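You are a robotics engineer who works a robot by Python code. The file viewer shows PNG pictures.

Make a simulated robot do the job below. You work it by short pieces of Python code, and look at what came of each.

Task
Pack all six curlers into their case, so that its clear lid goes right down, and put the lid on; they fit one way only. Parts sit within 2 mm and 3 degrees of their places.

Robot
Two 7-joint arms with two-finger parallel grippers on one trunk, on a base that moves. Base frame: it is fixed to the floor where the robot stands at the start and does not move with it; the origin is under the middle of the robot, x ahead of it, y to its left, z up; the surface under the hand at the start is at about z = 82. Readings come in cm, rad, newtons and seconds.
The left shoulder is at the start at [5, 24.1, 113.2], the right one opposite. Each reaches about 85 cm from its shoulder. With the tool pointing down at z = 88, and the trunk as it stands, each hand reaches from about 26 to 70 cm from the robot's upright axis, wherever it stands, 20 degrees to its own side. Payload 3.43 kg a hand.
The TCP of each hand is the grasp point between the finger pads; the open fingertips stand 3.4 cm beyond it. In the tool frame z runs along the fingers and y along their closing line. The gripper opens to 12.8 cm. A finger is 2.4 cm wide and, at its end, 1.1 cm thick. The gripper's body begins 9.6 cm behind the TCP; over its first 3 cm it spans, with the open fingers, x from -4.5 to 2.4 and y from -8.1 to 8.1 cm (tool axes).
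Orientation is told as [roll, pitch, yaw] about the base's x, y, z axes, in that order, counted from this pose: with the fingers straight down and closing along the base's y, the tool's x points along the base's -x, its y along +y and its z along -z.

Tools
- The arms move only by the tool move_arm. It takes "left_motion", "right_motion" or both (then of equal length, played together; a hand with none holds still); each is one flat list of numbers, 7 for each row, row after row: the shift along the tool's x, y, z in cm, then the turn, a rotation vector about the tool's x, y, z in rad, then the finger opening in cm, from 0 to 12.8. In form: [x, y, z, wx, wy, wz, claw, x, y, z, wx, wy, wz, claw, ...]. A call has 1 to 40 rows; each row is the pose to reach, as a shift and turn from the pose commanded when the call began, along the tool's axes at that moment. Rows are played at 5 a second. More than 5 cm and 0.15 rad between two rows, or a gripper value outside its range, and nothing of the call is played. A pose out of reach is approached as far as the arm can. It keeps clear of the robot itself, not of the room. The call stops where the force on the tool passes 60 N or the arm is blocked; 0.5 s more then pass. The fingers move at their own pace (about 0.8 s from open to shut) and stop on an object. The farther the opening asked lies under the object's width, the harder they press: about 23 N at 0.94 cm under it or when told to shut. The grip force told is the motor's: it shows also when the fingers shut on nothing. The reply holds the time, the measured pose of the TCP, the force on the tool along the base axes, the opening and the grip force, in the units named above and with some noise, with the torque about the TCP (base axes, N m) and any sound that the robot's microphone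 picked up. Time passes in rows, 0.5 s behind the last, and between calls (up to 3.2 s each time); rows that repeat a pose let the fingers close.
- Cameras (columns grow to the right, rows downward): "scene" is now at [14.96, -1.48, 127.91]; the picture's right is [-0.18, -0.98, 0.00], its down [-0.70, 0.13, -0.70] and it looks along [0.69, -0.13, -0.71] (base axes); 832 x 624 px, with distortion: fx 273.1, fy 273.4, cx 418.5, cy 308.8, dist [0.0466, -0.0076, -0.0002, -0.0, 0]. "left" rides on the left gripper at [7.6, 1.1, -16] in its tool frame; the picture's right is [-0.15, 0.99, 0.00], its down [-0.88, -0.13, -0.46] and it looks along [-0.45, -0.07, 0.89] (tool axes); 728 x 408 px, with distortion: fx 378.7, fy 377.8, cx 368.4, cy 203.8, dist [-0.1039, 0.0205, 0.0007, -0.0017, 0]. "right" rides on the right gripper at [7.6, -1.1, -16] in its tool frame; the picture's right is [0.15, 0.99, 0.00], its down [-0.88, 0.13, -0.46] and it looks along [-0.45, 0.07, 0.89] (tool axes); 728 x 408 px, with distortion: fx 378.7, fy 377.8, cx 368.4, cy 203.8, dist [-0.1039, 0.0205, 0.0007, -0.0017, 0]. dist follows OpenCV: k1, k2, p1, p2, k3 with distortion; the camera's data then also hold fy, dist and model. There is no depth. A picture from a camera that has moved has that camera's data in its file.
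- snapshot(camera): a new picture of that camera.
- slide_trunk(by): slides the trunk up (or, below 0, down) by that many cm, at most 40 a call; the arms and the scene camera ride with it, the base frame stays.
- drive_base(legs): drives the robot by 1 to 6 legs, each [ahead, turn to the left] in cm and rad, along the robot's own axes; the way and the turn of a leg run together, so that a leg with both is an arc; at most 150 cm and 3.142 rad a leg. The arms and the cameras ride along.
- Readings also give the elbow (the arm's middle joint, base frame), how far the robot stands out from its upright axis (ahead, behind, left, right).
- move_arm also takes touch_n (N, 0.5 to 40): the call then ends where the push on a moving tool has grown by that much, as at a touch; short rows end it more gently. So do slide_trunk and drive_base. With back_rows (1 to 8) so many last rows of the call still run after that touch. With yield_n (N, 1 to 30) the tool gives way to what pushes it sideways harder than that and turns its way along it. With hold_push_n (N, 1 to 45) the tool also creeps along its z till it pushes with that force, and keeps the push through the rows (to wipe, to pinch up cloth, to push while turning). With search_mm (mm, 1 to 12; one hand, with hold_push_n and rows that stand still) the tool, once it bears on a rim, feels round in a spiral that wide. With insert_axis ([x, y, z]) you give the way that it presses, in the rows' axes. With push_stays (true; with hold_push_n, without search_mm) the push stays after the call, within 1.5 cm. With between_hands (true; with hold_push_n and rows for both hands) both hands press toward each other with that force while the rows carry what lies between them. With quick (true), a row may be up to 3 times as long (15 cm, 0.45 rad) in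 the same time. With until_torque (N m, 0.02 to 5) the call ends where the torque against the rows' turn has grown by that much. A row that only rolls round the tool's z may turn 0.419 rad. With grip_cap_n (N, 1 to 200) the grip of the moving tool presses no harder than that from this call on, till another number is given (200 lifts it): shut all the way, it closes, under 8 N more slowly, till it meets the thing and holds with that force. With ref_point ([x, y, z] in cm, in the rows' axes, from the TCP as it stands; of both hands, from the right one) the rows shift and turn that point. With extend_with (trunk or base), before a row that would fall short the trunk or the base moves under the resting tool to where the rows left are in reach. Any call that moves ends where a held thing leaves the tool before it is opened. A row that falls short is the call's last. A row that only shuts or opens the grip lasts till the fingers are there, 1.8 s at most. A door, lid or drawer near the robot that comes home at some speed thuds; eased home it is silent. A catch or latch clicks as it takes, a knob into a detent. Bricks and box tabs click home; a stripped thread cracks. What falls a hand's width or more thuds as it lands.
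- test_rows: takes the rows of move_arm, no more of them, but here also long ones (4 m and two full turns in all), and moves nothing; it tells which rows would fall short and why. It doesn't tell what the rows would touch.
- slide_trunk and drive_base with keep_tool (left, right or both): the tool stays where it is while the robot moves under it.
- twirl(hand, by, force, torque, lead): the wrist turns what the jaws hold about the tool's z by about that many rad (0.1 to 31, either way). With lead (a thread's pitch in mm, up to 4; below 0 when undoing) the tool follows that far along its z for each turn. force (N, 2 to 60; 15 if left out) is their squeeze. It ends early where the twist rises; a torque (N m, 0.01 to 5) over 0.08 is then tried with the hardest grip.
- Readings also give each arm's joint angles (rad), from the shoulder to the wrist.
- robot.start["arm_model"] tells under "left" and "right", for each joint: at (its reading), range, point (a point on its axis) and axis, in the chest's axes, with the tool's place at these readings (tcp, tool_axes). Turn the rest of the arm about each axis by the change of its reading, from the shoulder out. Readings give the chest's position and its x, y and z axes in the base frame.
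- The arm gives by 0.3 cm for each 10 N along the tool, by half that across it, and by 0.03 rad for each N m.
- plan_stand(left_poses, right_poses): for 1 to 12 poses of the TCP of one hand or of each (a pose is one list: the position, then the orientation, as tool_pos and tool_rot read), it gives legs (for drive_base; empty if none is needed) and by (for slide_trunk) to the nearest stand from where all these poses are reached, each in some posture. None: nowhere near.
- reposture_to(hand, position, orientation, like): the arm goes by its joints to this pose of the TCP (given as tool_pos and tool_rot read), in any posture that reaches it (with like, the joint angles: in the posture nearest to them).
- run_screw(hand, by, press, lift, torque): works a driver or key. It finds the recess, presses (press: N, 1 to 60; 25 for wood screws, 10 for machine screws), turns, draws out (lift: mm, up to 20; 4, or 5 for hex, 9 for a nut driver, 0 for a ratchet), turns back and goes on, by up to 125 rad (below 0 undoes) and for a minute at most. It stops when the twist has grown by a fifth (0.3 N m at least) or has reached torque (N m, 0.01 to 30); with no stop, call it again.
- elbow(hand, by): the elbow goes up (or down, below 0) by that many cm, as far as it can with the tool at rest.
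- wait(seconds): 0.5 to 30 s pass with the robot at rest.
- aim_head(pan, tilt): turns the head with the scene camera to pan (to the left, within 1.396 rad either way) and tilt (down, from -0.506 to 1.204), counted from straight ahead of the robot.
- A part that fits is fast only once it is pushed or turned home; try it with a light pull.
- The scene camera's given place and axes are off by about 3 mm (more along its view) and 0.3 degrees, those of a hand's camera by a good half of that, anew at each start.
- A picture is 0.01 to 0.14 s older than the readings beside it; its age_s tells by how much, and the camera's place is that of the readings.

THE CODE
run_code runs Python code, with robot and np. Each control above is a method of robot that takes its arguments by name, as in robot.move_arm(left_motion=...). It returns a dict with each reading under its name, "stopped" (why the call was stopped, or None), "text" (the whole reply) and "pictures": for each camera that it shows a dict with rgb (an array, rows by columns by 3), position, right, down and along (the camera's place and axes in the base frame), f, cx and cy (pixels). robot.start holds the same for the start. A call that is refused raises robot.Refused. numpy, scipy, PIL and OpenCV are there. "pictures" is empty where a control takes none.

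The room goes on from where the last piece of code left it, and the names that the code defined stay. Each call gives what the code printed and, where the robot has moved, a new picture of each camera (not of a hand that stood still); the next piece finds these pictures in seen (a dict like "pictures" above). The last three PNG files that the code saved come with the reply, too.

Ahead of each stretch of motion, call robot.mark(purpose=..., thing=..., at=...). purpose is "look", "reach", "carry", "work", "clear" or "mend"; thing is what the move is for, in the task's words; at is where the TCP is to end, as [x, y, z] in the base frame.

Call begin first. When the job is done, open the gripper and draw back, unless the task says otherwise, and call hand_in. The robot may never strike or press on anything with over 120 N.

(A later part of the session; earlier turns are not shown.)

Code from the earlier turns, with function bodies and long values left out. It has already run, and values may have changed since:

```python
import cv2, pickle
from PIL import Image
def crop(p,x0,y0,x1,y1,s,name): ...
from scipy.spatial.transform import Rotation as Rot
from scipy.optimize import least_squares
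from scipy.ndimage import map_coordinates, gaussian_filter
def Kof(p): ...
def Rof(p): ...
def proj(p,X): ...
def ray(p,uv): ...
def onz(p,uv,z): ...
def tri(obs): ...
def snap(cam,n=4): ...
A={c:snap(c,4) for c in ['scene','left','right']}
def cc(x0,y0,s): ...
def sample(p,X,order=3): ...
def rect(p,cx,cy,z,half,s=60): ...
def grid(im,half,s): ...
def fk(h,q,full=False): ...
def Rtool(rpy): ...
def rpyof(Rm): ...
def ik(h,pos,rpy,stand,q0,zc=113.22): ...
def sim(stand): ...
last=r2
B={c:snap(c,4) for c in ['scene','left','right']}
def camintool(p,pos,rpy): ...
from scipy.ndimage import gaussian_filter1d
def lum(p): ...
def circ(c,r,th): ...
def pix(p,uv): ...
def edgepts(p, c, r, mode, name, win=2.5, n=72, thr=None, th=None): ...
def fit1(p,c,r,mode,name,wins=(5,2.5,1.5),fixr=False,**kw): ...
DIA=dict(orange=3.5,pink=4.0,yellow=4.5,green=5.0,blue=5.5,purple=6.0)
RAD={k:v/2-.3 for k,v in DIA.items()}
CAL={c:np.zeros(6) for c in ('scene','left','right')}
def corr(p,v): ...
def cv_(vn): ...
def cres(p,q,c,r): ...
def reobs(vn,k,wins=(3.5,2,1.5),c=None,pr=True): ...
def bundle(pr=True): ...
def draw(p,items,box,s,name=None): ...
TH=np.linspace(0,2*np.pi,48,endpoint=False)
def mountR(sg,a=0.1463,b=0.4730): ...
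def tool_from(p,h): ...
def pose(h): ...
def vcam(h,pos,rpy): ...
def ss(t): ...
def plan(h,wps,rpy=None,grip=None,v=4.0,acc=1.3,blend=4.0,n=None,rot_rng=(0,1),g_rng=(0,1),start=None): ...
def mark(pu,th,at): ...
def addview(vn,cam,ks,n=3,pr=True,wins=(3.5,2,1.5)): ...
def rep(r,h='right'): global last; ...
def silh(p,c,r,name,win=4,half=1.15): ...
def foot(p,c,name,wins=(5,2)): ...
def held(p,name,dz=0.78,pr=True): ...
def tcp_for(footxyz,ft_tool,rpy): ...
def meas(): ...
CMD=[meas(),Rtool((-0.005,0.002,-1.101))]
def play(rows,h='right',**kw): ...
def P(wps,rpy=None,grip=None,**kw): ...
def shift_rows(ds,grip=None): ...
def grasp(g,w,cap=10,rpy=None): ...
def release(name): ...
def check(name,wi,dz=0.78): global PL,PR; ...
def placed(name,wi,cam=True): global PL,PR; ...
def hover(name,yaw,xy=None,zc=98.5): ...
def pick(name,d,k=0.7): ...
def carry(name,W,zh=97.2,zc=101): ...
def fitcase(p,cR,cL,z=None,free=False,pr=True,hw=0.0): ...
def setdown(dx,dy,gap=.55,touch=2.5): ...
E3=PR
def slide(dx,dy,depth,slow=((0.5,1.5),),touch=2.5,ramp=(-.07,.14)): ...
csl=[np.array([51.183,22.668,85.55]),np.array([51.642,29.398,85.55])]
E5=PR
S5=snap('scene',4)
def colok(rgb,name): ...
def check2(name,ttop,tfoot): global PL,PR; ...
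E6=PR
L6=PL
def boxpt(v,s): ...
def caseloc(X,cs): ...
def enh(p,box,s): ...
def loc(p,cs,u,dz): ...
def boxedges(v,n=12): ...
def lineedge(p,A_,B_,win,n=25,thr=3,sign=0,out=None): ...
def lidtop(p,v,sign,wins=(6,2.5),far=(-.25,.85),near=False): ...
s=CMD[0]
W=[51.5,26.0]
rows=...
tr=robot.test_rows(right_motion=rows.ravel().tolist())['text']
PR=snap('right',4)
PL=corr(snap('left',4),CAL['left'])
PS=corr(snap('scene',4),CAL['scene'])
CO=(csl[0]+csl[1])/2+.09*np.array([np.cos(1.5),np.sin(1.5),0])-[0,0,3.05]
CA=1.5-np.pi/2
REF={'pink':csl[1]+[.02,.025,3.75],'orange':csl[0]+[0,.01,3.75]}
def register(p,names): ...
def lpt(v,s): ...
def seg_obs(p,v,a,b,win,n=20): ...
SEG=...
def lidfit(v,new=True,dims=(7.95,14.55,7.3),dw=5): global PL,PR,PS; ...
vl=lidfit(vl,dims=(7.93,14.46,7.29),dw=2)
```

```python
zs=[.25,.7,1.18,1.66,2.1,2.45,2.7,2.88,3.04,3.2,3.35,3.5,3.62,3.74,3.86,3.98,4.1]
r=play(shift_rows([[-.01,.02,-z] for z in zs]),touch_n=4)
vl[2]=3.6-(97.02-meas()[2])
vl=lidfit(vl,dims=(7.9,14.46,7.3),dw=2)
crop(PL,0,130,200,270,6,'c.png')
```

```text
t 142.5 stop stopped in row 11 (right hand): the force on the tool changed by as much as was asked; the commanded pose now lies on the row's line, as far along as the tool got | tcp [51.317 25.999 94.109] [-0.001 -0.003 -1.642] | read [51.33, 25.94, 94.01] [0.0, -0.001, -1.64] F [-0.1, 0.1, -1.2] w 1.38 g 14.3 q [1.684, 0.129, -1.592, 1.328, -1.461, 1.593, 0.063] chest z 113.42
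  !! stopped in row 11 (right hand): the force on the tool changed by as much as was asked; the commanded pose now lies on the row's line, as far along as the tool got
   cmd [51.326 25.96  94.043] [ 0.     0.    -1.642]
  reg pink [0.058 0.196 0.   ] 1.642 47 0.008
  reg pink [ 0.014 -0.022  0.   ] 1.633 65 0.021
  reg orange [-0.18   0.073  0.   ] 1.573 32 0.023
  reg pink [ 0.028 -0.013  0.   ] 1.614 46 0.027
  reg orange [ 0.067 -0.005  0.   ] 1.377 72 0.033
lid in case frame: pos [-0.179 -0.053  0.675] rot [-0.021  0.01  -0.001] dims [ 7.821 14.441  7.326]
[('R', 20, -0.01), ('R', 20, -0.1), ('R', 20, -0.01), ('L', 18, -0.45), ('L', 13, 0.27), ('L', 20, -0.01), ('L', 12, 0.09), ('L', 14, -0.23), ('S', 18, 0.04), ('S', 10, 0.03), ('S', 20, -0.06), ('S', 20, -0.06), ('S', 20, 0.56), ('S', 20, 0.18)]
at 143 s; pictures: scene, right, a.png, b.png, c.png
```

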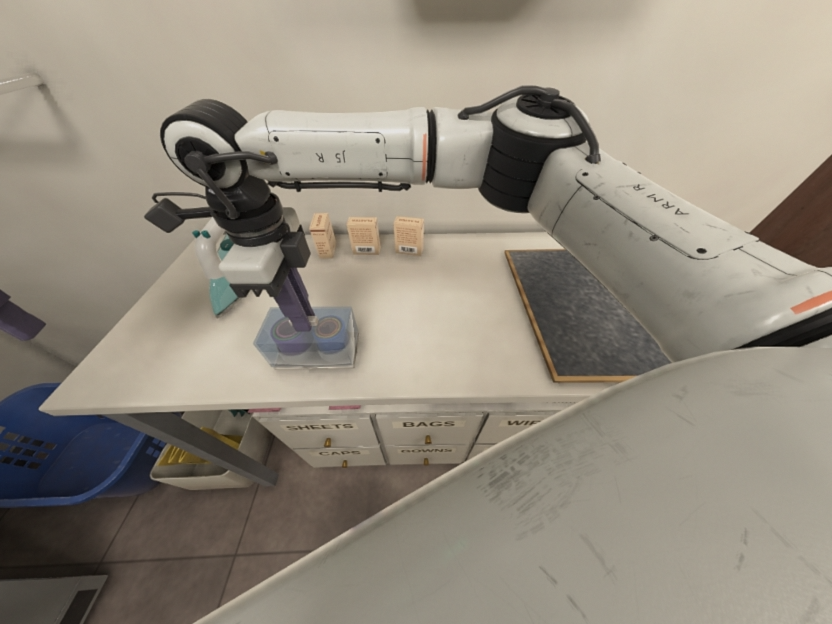

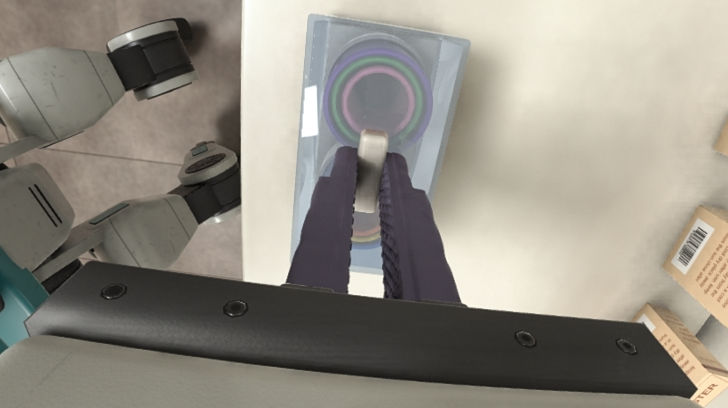

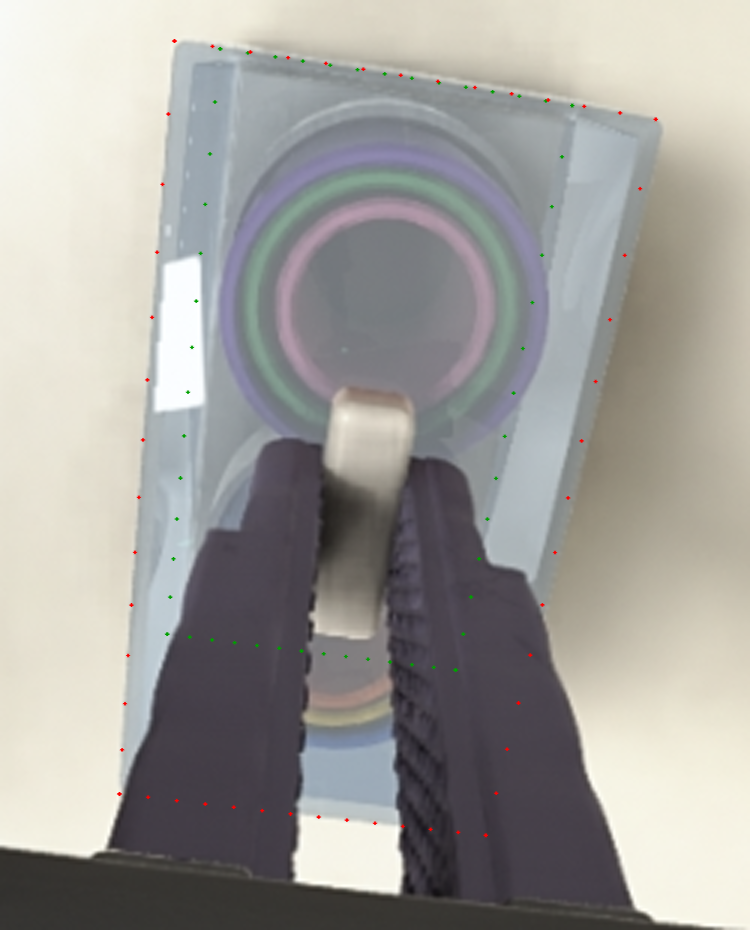

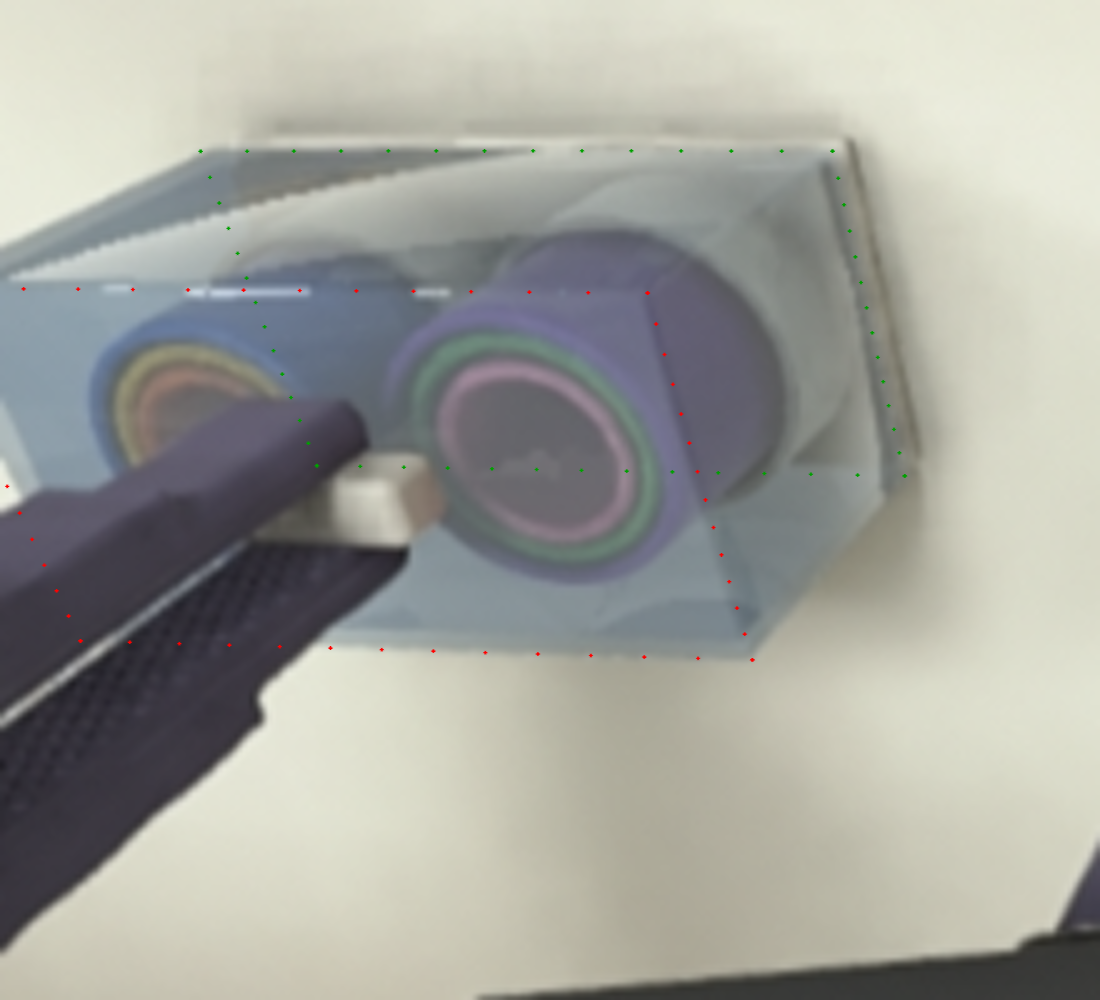

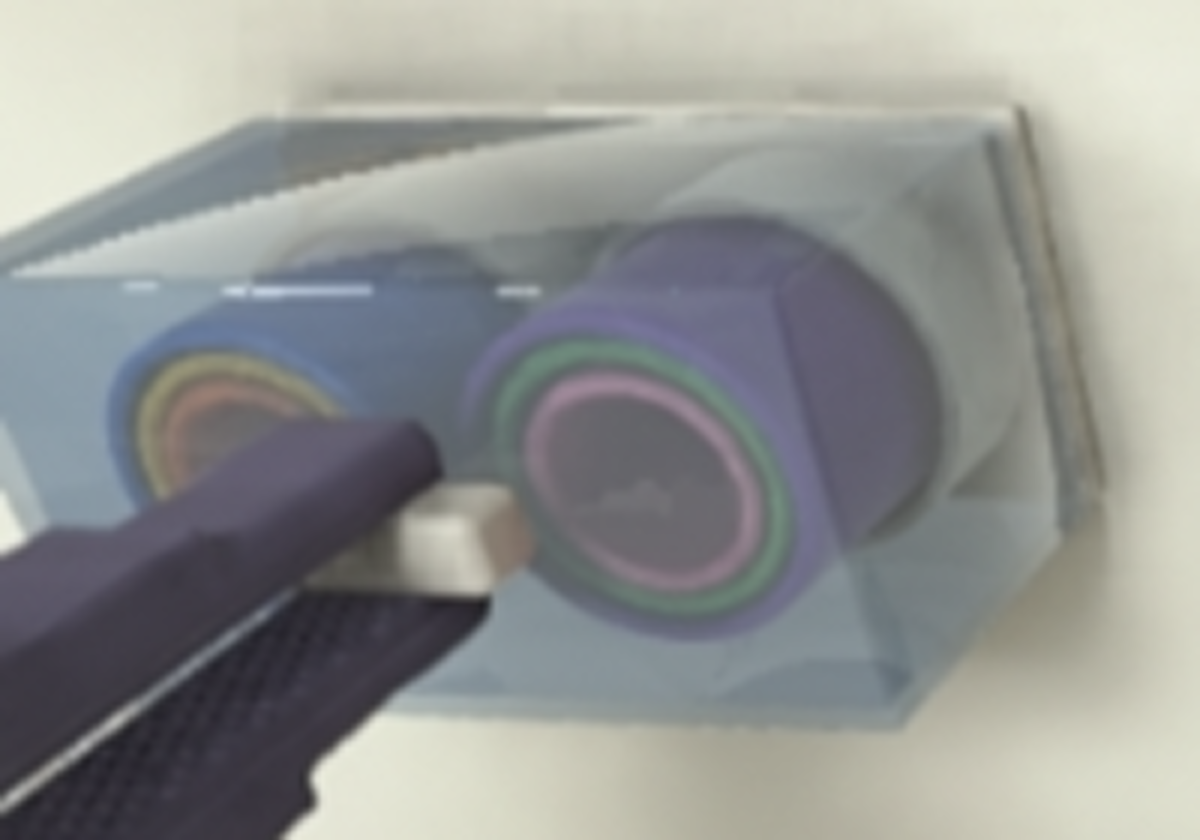

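```python
def lidfit(v,new=True,dims=(7.92,14.46,7.3),dw=5,rw=0):
    global PR,PL,PS,cams
    if new: PR=snap('right',6); PL=corr(snap('left',6),CAL['left']); PS=corr(snap('scene',6),CAL['scene'])
    cams={'R':register(PR,['pink']),'L':register(PL,['pink']),'S':register(PS,['pink','orange'])}
    v=np.array(v,float)
    for win in (4,3,2,1.5):
        E=[(k,cams[k])+seg_obs(cams[k],v,a,b,win*(1 if k=='R' else .6)) for k in cams for a,b in SEG[k]]; E=[e for e in E if len(e[2])>2]
        res=lambda v:[((proj(p,lpt(v,Sg))-q)*nr).sum(1) for k,p,Sg,q,nr in E]
        v=least_squares(lambda v:np.r_[np.concatenate(res(v)),np.tile((v[6:]-dims)*dw,10),np.tile(v[3:5]*rw,10)],v,loss='soft_l1',f_scale=.3).x
    print('lid in case frame: pos',v[:3],'rot',v[3:6].round(4),'dims',v[6:]); print([(e[0],len(r_),round(float(np.median(r_)),2)) for e,r_ in zip(E,res(v))])
    return v
v1=lidfit([-.05,0,.6,0,0,0,7.92,14.46,7.3])
v2=lidfit([-.05,0,.6,0,0,0,7.92,14.46,7.3],new=False,rw=100)
def rectc(p,z,s=70,hx=5,hy=8.3):
    gx=np.arange(-hx,hx,1/s)+.5/s; gy=np.arange(-hy,hy,1/s)+.5/s
    X,Y=np.meshgrid(-gx,-gy,indexing='ij')
    Pw=CO+Rot.from_euler('z',CA).apply(np.c_[X.ravel(),Y.ravel(),np.full(X.size,z)])
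    uv=proj(p,Pw).astype(np.float32).reshape(*X.shape,2)
    im=cv2.remap(p['rgb'],uv[...,0],uv[...,1],cv2.INTER_CUBIC).astype(float)
    im=np.clip((im-100)*2.0,0,255).astype(np.uint8)
    for x in (-3.6,3.6): im[int((hx-x)*s),::8]=(255,0,0)
    for y in (-6.85,6.85): im[::8,int((hy-y)*s)]=(255,0,0)
    return im
Image.fromarray(rectc(cams['R'],.6,80)).save('a.png'); Image.fromarray(rectc(cams['L'],.6,80)).save('b.png')
```

```text
reg pink [0.058 0.198 0.   ] 1.644 49 0.007
  reg pink [ 0.015 -0.022  0.   ] 1.636 65 0.02
  reg pink [ 0.024 -0.014  0.   ] 1.613 46 0.027
  reg orange [ 0.057 -0.006  0.   ] 1.375 67 0.027
lid in case frame: pos [-0.101 -0.048  0.734] rot [-0.02   0.008 -0.001] dims [ 7.932 14.446  7.261]
[('R', 20, -0.14), ('R', 13, 0.46), ('R', 20, -0.15), ('R', 20, -0.01), ('L', 17, 0.12), ('L', 12, 0.32), ('L', 20, -0.21), ('L', 11, 0.45), ('L', 6, -0.87), ('S', 15, -0.14), ('S', 10, 0.09), ('S', 19, -0.46), ('S', 20, -0.01), ('S', 19, 0.45), ('S', 20, 0.02)]
  reg pink [0.058 0.198 0.   ] 1.644 49 0.007
  reg pink [ 0.015 -0.022  0.   ] 1.636 65 0.02
  reg pink [ 0.024 -0.014  0.   ] 1.613 46 0.027
  reg orange [ 0.057 -0.006  0.   ] 1.375 67 0.027
lid in case frame: pos [-0.051  0.009  0.674] rot [-0.007 -0.     0.   ] dims [ 7.917 14.509  7.3  ]
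[('R', 20, -0.18), ('R', 13, 0.61), ('R', 20, -0.23), ('R', 20, 0.15), ('L', 16, -0.16), ('L', 6, 0.68), ('L', 20, -0.23), ('L', 8, 0.72), ('L', 14, -0.6), ('S', 17, -0.2), ('S', 10, -0.06), ('S', 20, -0.27), ('S', 20, 0.2), ('S', 19, 0.54), ('S', 20, -0.11)]
at 143 s; pictures: a.png, b.png
```

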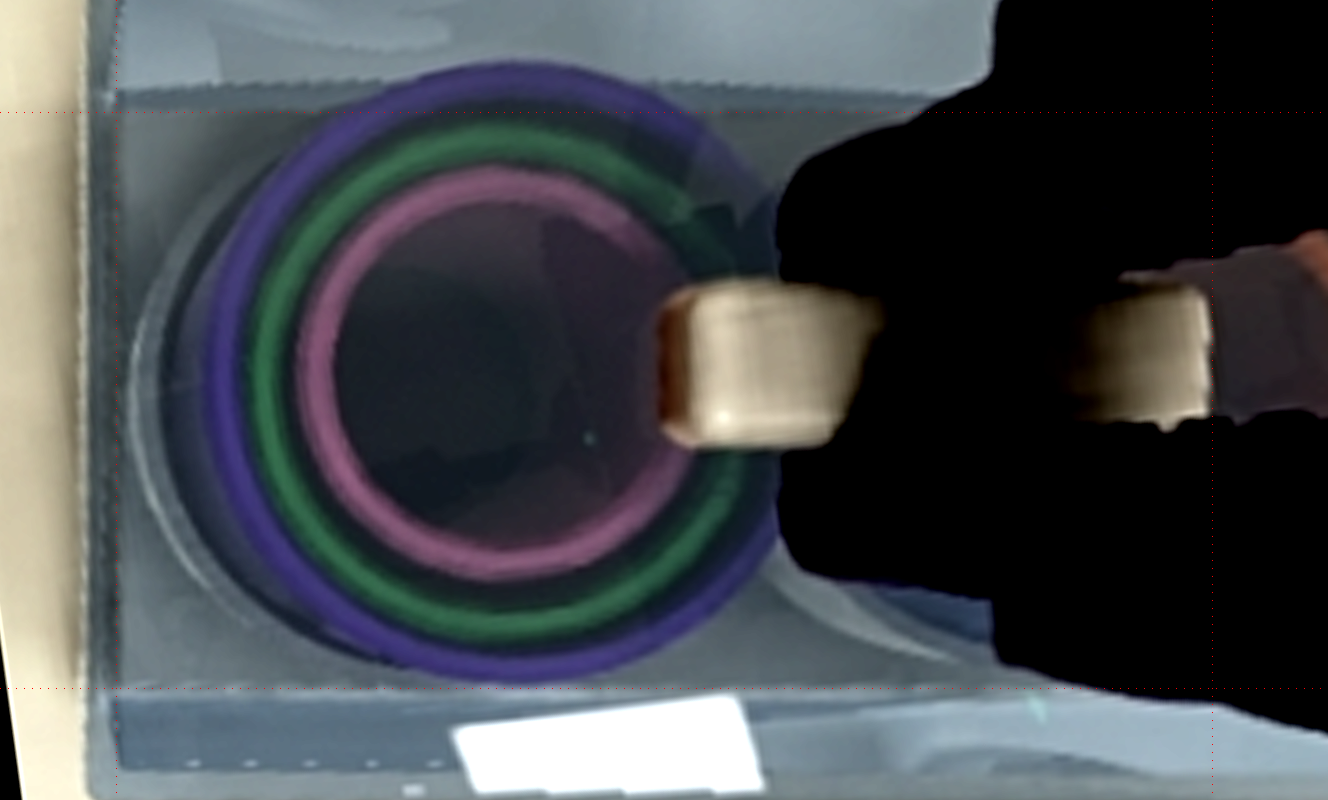

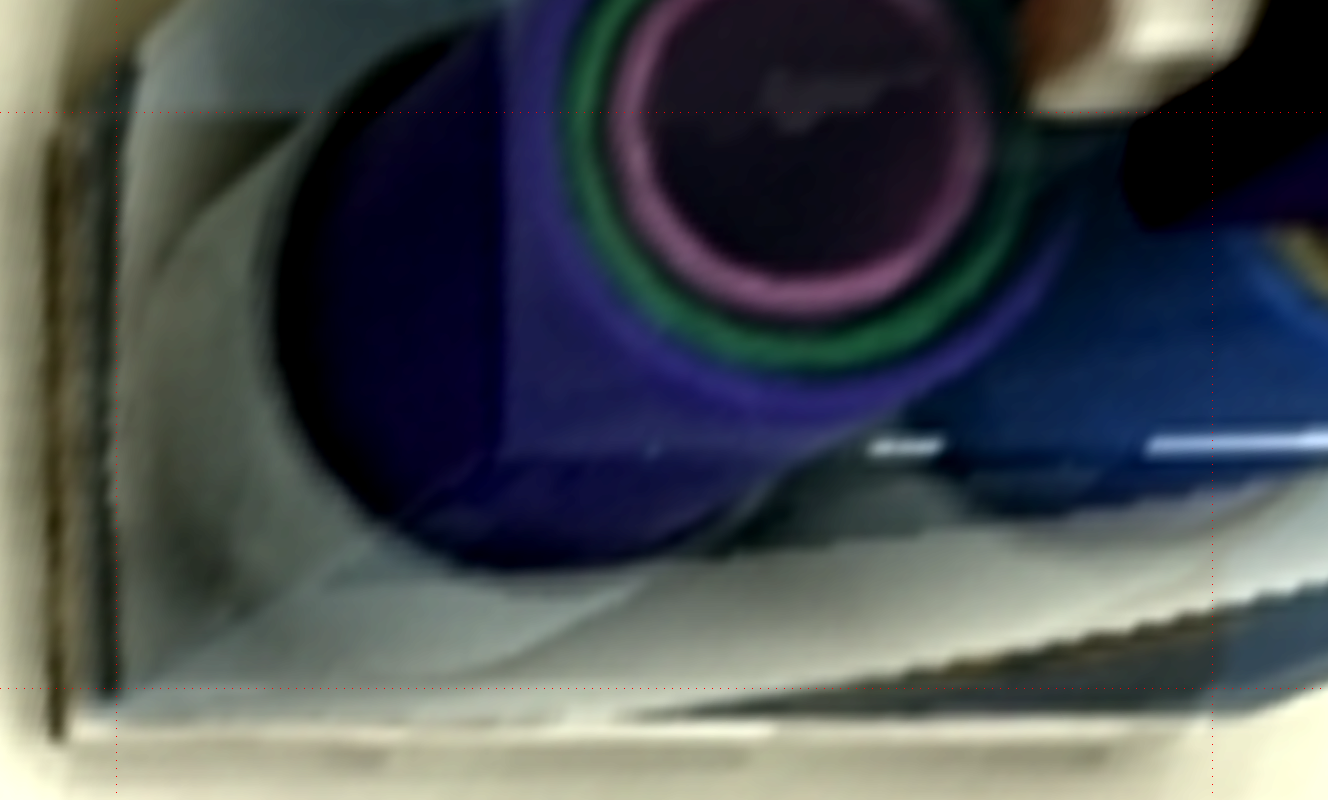

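```python
print(last['right_ft_torque'],last['right_force'])
for nm,zt in (('R',7.95),):
    vv=np.r_[CO[:2],CO[2]+zt-7.3,CA,7.92,14.48,7.3]
    o=lidtop(cams['R'],vv,+1,wins=(5,2),far=(.05,.4),near=True); print(Rot.from_euler('z',-CA).apply(o[:3]-CO),o[3]-CA)
def prof(p,z,axis,rng,other):
    s=np.arange(rng[0],rng[1]+1e-6,.05); o=np.linspace(*other,40); X=np.zeros((len(s),40,3)); X[...,axis]=s[:,None]; X[...,1-axis]=o; X[...,2]=z
    v=sample(p,CO+Rot.from_euler('z',CA).apply(X.reshape(-1,3))).reshape(len(s),40,3).mean(1); return s,v
def plot(curves,name):
    im=np.full((300*len(curves),1200,3),255,np.uint8)
    for i,(tt,cs_) in enumerate(curves):
        for (s,v),col in zip(cs_,[(255,0,0),(0,0,255),(0,150,0)]):
            xs=((s-s[0])/(s[-1]-s[0])*1160+20).astype(int); y=v[:,0]; y=(y-y.min())/(np.ptp(y)+1e-6)
            cv2.polylines(im,[np.c_[xs,(300*i+270-230*y).astype(int)]],False,col,2)
        for x,sv in list(zip(xs,s))[::2]:
            cv2.line(im,(int(x),300*i+30),(int(x),300*i+275),(210,210,210),1); cv2.putText(im,'%.1f'%sv,(int(x)-16,300*i+292),0,.42,(0,0,0),1)
        cv2.putText(im,tt,(20,300*i+20),0,.6,(0,0,0),1)
    Image.fromarray(im).save(name)
e6=register(E6,['pink']); l6=register(L6,['pink']); e5=register(E5,['pink']); s5=register(corr(S5,CAL['scene']),['pink','orange']); e3=register(E3,['orange'])
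plot([('+y end: red L now, blue L before, green R before',[prof(p,.6,1,(6.2,8),(-3.3,-2.3)) for p in (cams['L'],l6,e6)]),
('+y end: red R now',[prof(cams['R'],.6,1,(6.2,8),(-3.3,-2.3)),prof(cams['R'],.6,1,(6.2,8),(2.3,3.3))]),
('-y end: red S now, blue S before, green R before',[prof(p,.6,1,(-8,-6.2),(-3.3,-2.5)) for p in (cams['S'],s5,e3)]),
('-x side: red L now, blue L before, green R before',[prof(p,.6,0,(-4.8,-3),(0,2)) for p in (cams['L'],l6,e3)])],'a.png')
```

```text
[-0.04, 0.0, 0.04] [-0.1, 0.1, -1.2]
lid [51.417 26.1   83.15  -0.073  8.044 14.48   7.3  ] [25, 25] 0.007
[-0.    -0.023  0.65 ] -0.0021135603582328744
  reg pink [-0.086  0.113  0.   ] 1.64 68 0.009
  reg pink [ 0.014 -0.003  0.   ] 1.62 67 0.021
  reg pink [-0.116  0.063  0.   ] 1.628 70 0.008
  reg pink [0.005 0.001 0.   ] 1.606 72 0.02
  reg orange [0.046 0.015 0.   ] 1.369 72 0.02
  reg orange [-0.039  0.17   0.   ] 1.382 59 0.008
at 143 s; pictures: a.png
```

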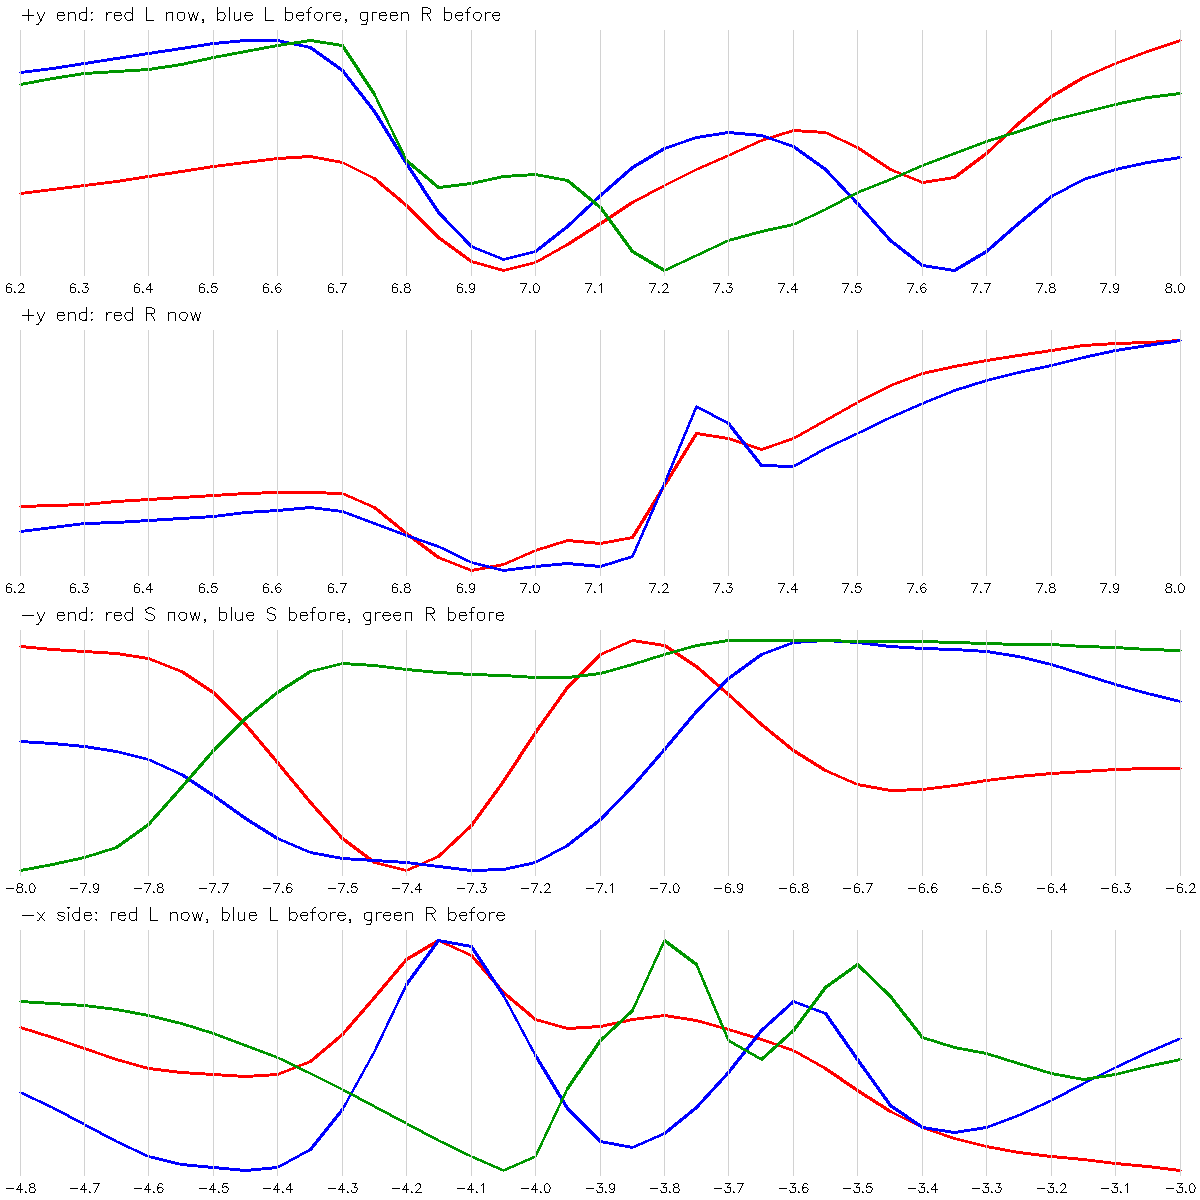

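```python
mark("work","clear lid",[51.35,26.0,93.4])
r=play(shift_rows([[.04,.06,-z] for z in (.0,.12,.24,.35,.35)]),touch_n=14)
print(r['right_ft_torque'],r['right_force'])
v1=lidfit([-.02,0,.4,0,0,0,7.92,14.46,7.3],rw=20)
crop(PL,0,130,200,270,6,'a.png')
```

```text
t 143.8 stop None | tcp [51.577 26.044 93.734] [-0.    -0.001 -1.639] | read [51.54, 26.01, 93.5] [0.0, -0.001, -1.64] F [0.7, -0.8, -0.9] w 1.38 g 14.6 q [1.679, 0.131, -1.595, 1.328, -1.464, 1.588, 0.061] chest z 113.42
   cmd [51.366 26.02  93.693] [ 0.     0.    -1.642]
[0.01, 0.01, 0.01] [0.7, -0.8, -0.9]
  reg pink [-0.022  0.142  0.   ] 1.691 61 0.02
  reg pink [0.017 0.027 0.   ] 1.652 59 0.025
  reg pink [ 0.034 -0.025  0.   ] 1.597 49 0.026
  reg orange [0.051 0.    0.   ] 1.377 72 0.03
lid in case frame: pos [ 0.051 -0.078  0.325] rot [-0.024  0.012  0.002] dims [ 7.939 14.453  7.274]
[('R', 20, -0.11), ('R', 10, 0.48), ('R', 20, -0.16), ('R', 20, 0.03), ('L', 18, -0.23), ('L', 14, 0.5), ('L', 20, -0.35), ('L', 4, 0.68), ('L', 15, -0.37), ('S', 17, -0.28), ('S', 10, -0.16), ('S', 19, -0.3), ('S', 20, -0.0), ('S', 20, 0.42), ('S', 20, 0.03)]
at 144 s; pictures: scene, right, a.png
```

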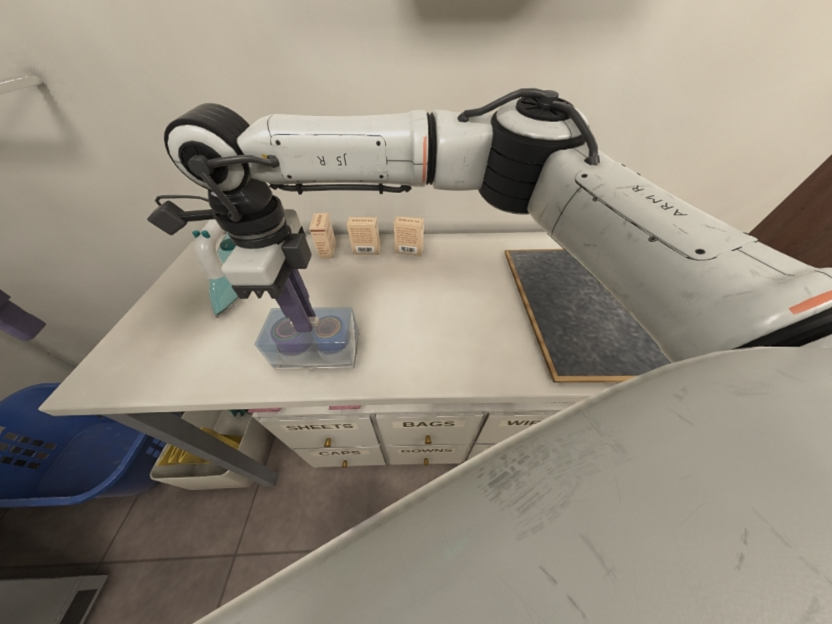

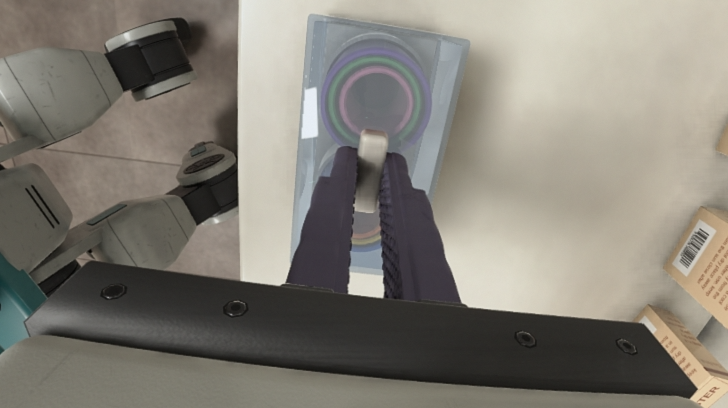

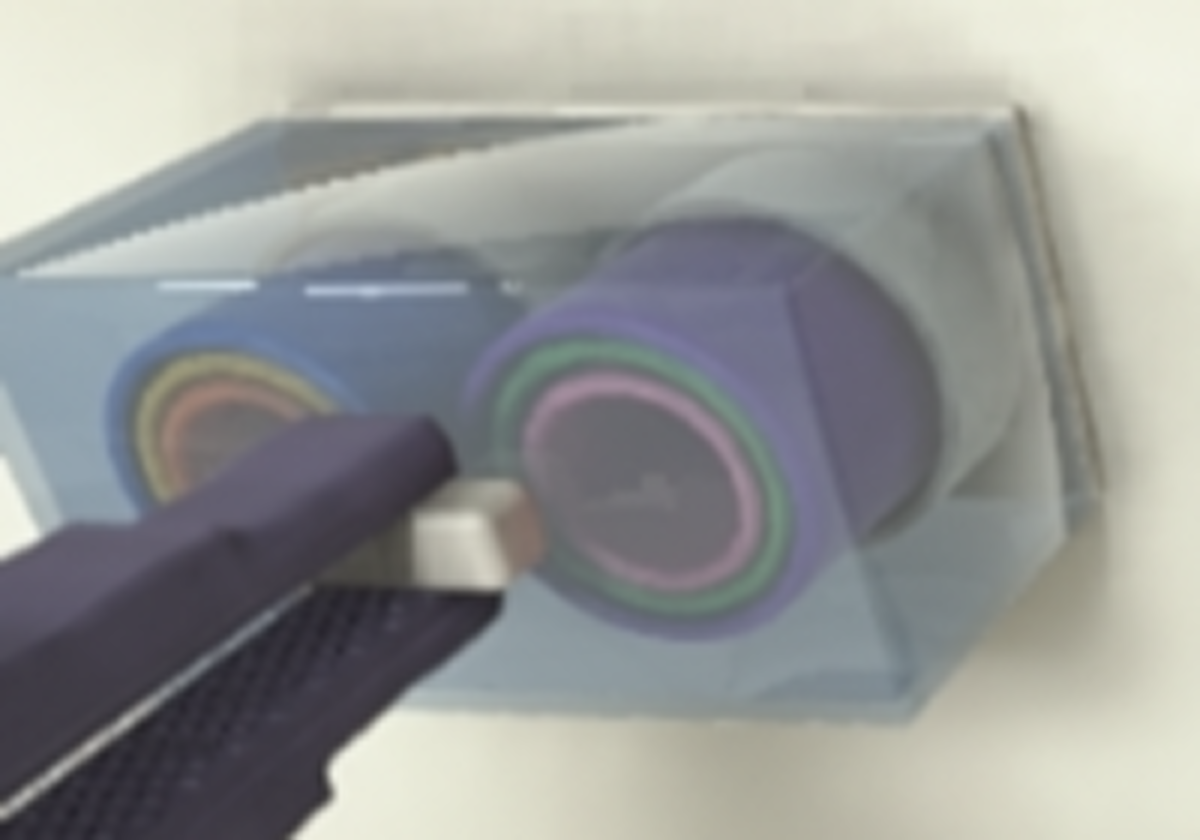

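```python
r=play(shift_rows([[-.02,0,-z] for z in (.12,.24,.36,.46,.56,.65,.65,.65)]),touch_n=16)
print(r['right_ft_torque'],r['right_force'])
v1=lidfit([0,0,.05,0,0,0,7.92,14.46,7.3],rw=20)
crop(PL,0,130,200,270,6,'a.png'); crop(PS,245,295,375,385,9,'b.png')
```

```text
t 145.5 stop None | tcp [51.367 25.935 93.575] [ 0.001  0.004 -1.641] | read [51.4, 25.93, 93.6] [0.001, 0.003, -1.641] F [-0.7, -3.8, 9.5] w 1.38 g 14.6 q [1.674, 0.134, -1.597, 1.337, -1.47, 1.58, 0.065] chest z 113.43
   cmd [51.346 26.02  93.043] [ 0.     0.    -1.642]
[0.04, 0.05, 0.02] [-0.7, -3.8, 9.5]
  reg pink [0.07 0.19 0.  ] 1.696 62 0.016
  reg pink [-0.114  0.069  0.   ] 1.659 54 0.019
  reg pink [ 0.031 -0.08   0.   ] 1.581 47 0.022
  reg orange [ 0.045 -0.002  0.   ] 1.363 64 0.03
lid in case frame: pos [ 0.022 -0.068  0.106] rot [-0.012 -0.001 -0.001] dims [ 7.939 14.512  7.279]
[('R', 19, -0.15), ('R', 12, 0.64), ('R', 20, -0.08), ('R', 20, 0.14), ('L', 14, -0.01), ('L', 3, -0.31), ('L', 20, -0.41), ('L', 17, -0.05), ('S', 18, 0.33), ('S', 8, -0.45), ('S', 20, -0.47), ('S', 20, 0.1), ('S', 20, 0.48), ('S', 20, -0.16)]
at 146 s; pictures: scene, a.png, b.png
```

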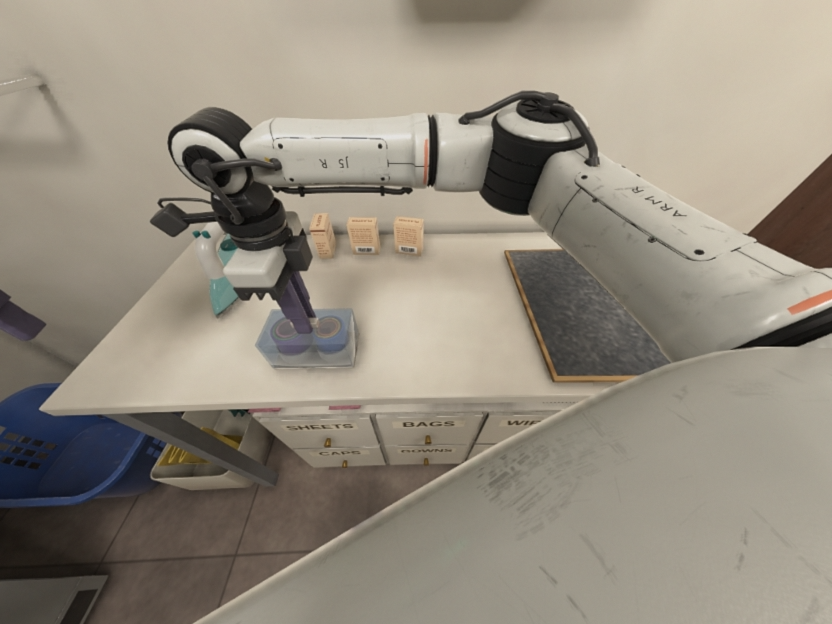

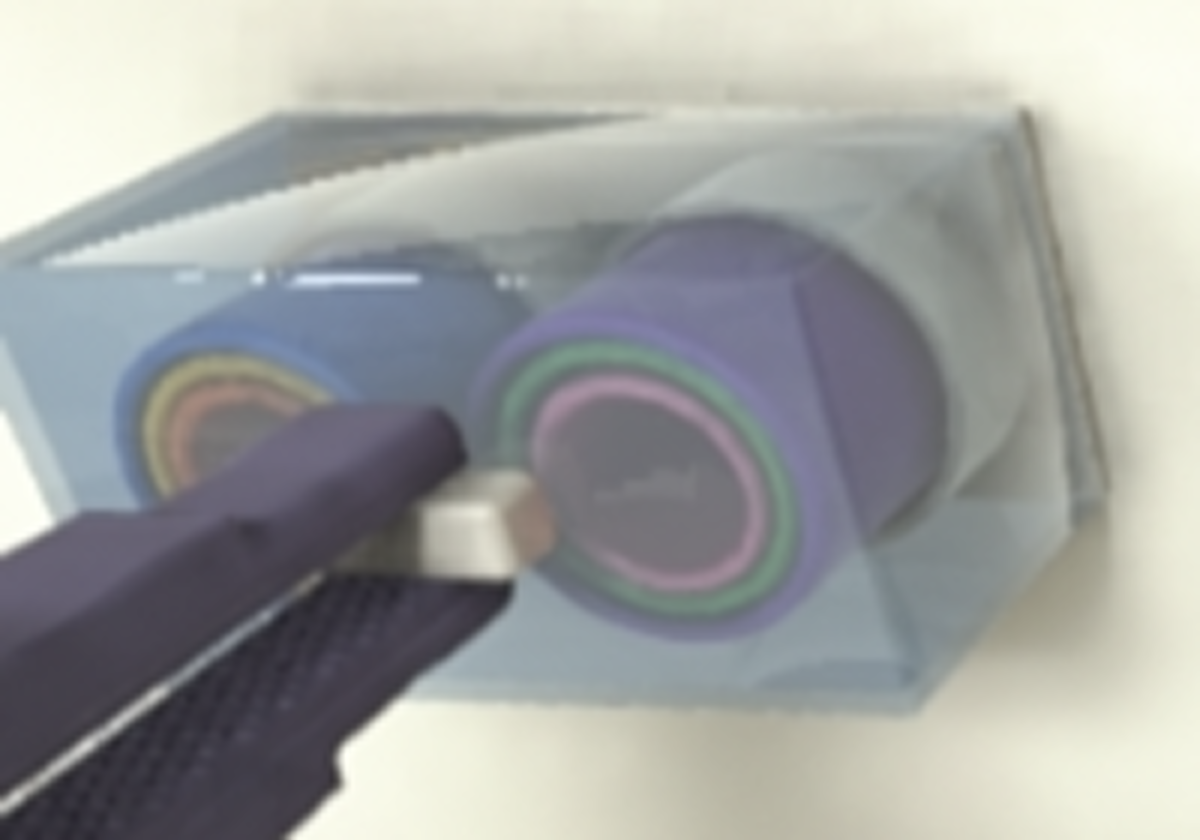

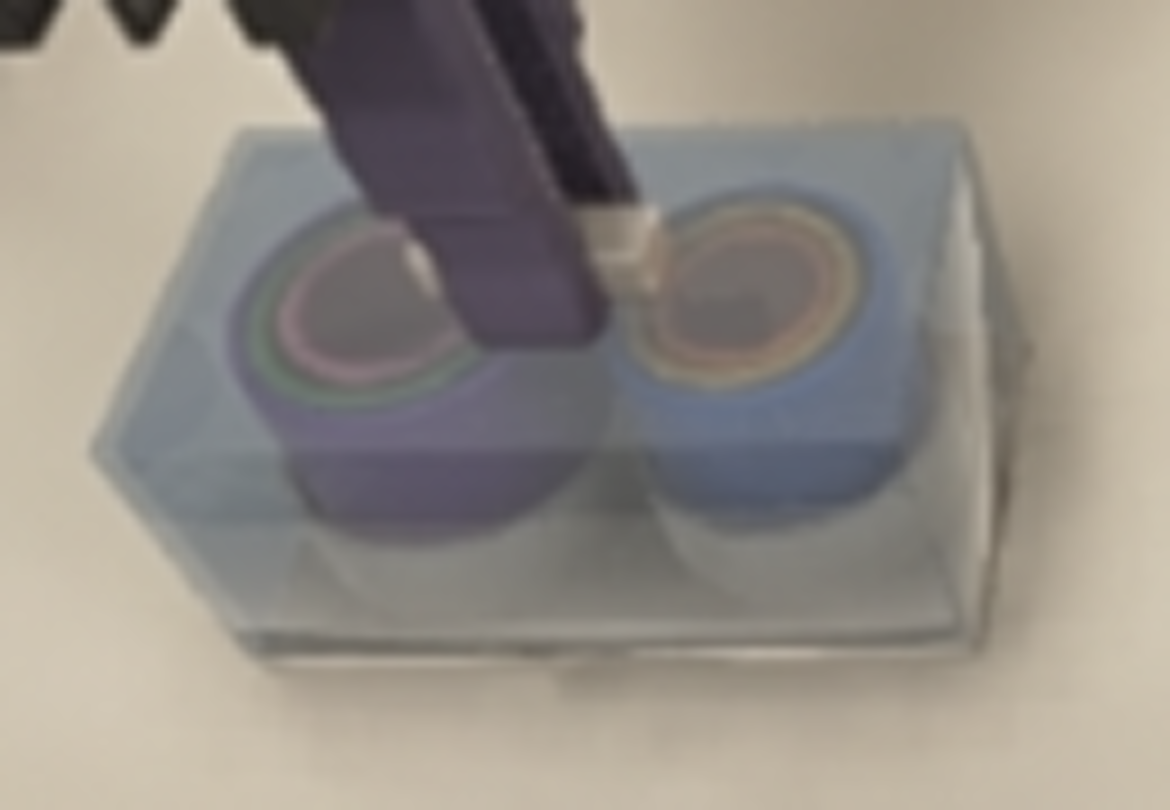

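```python
plot([('+y end L: red now, blue before',[prof(p,.6,1,(6.2,8.4),(-3,2.5)) for p in (cams['L'],l6)]),
('-x side L: red now, blue before (y -6..-3)',[prof(p,.6,0,(-5,-3),(-6,-3)) for p in (cams['L'],l6)]),
('-x side S: red now, blue before',[prof(p,.6,0,(-5.4,-3),(-6,6)) for p in (cams['S'],s5)]),
('-y end S: red now, blue before',[prof(p,.6,1,(-8.2,-6.2),(-3,2.5)) for p in (cams['S'],s5)])],'a.png')
Image.fromarray(np.vstack([cv2.resize(p['rgb'][138:222,110:200],None,fx=8,fy=8,interpolation=cv2.INTER_CUBIC) for p in (L6,PL)])).save('b.png')
# the case seen flatly from the right at the start
Image.fromarray(np.hstack([cv2.resize(A['right']['rgb'][205:285,628:708],None,fx=9,fy=9,interpolation=cv2.INTER_CUBIC),cv2.resize(B['right']['rgb'][138:218,462:542],None,fx=9,fy=9,interpolation=cv2.INTER_CUBIC)])).save('c.png')
for k in cams: print(k,Rot.from_euler('z',-CA).apply(cams[k]['position']-CO))
```

```text
R [-1.122  7.496 26.98 ]
L [-17.132  28.003  37.596]
S [-29.628 -19.028  44.771]
at 146 s; pictures: a.png, b.png, c.png
```

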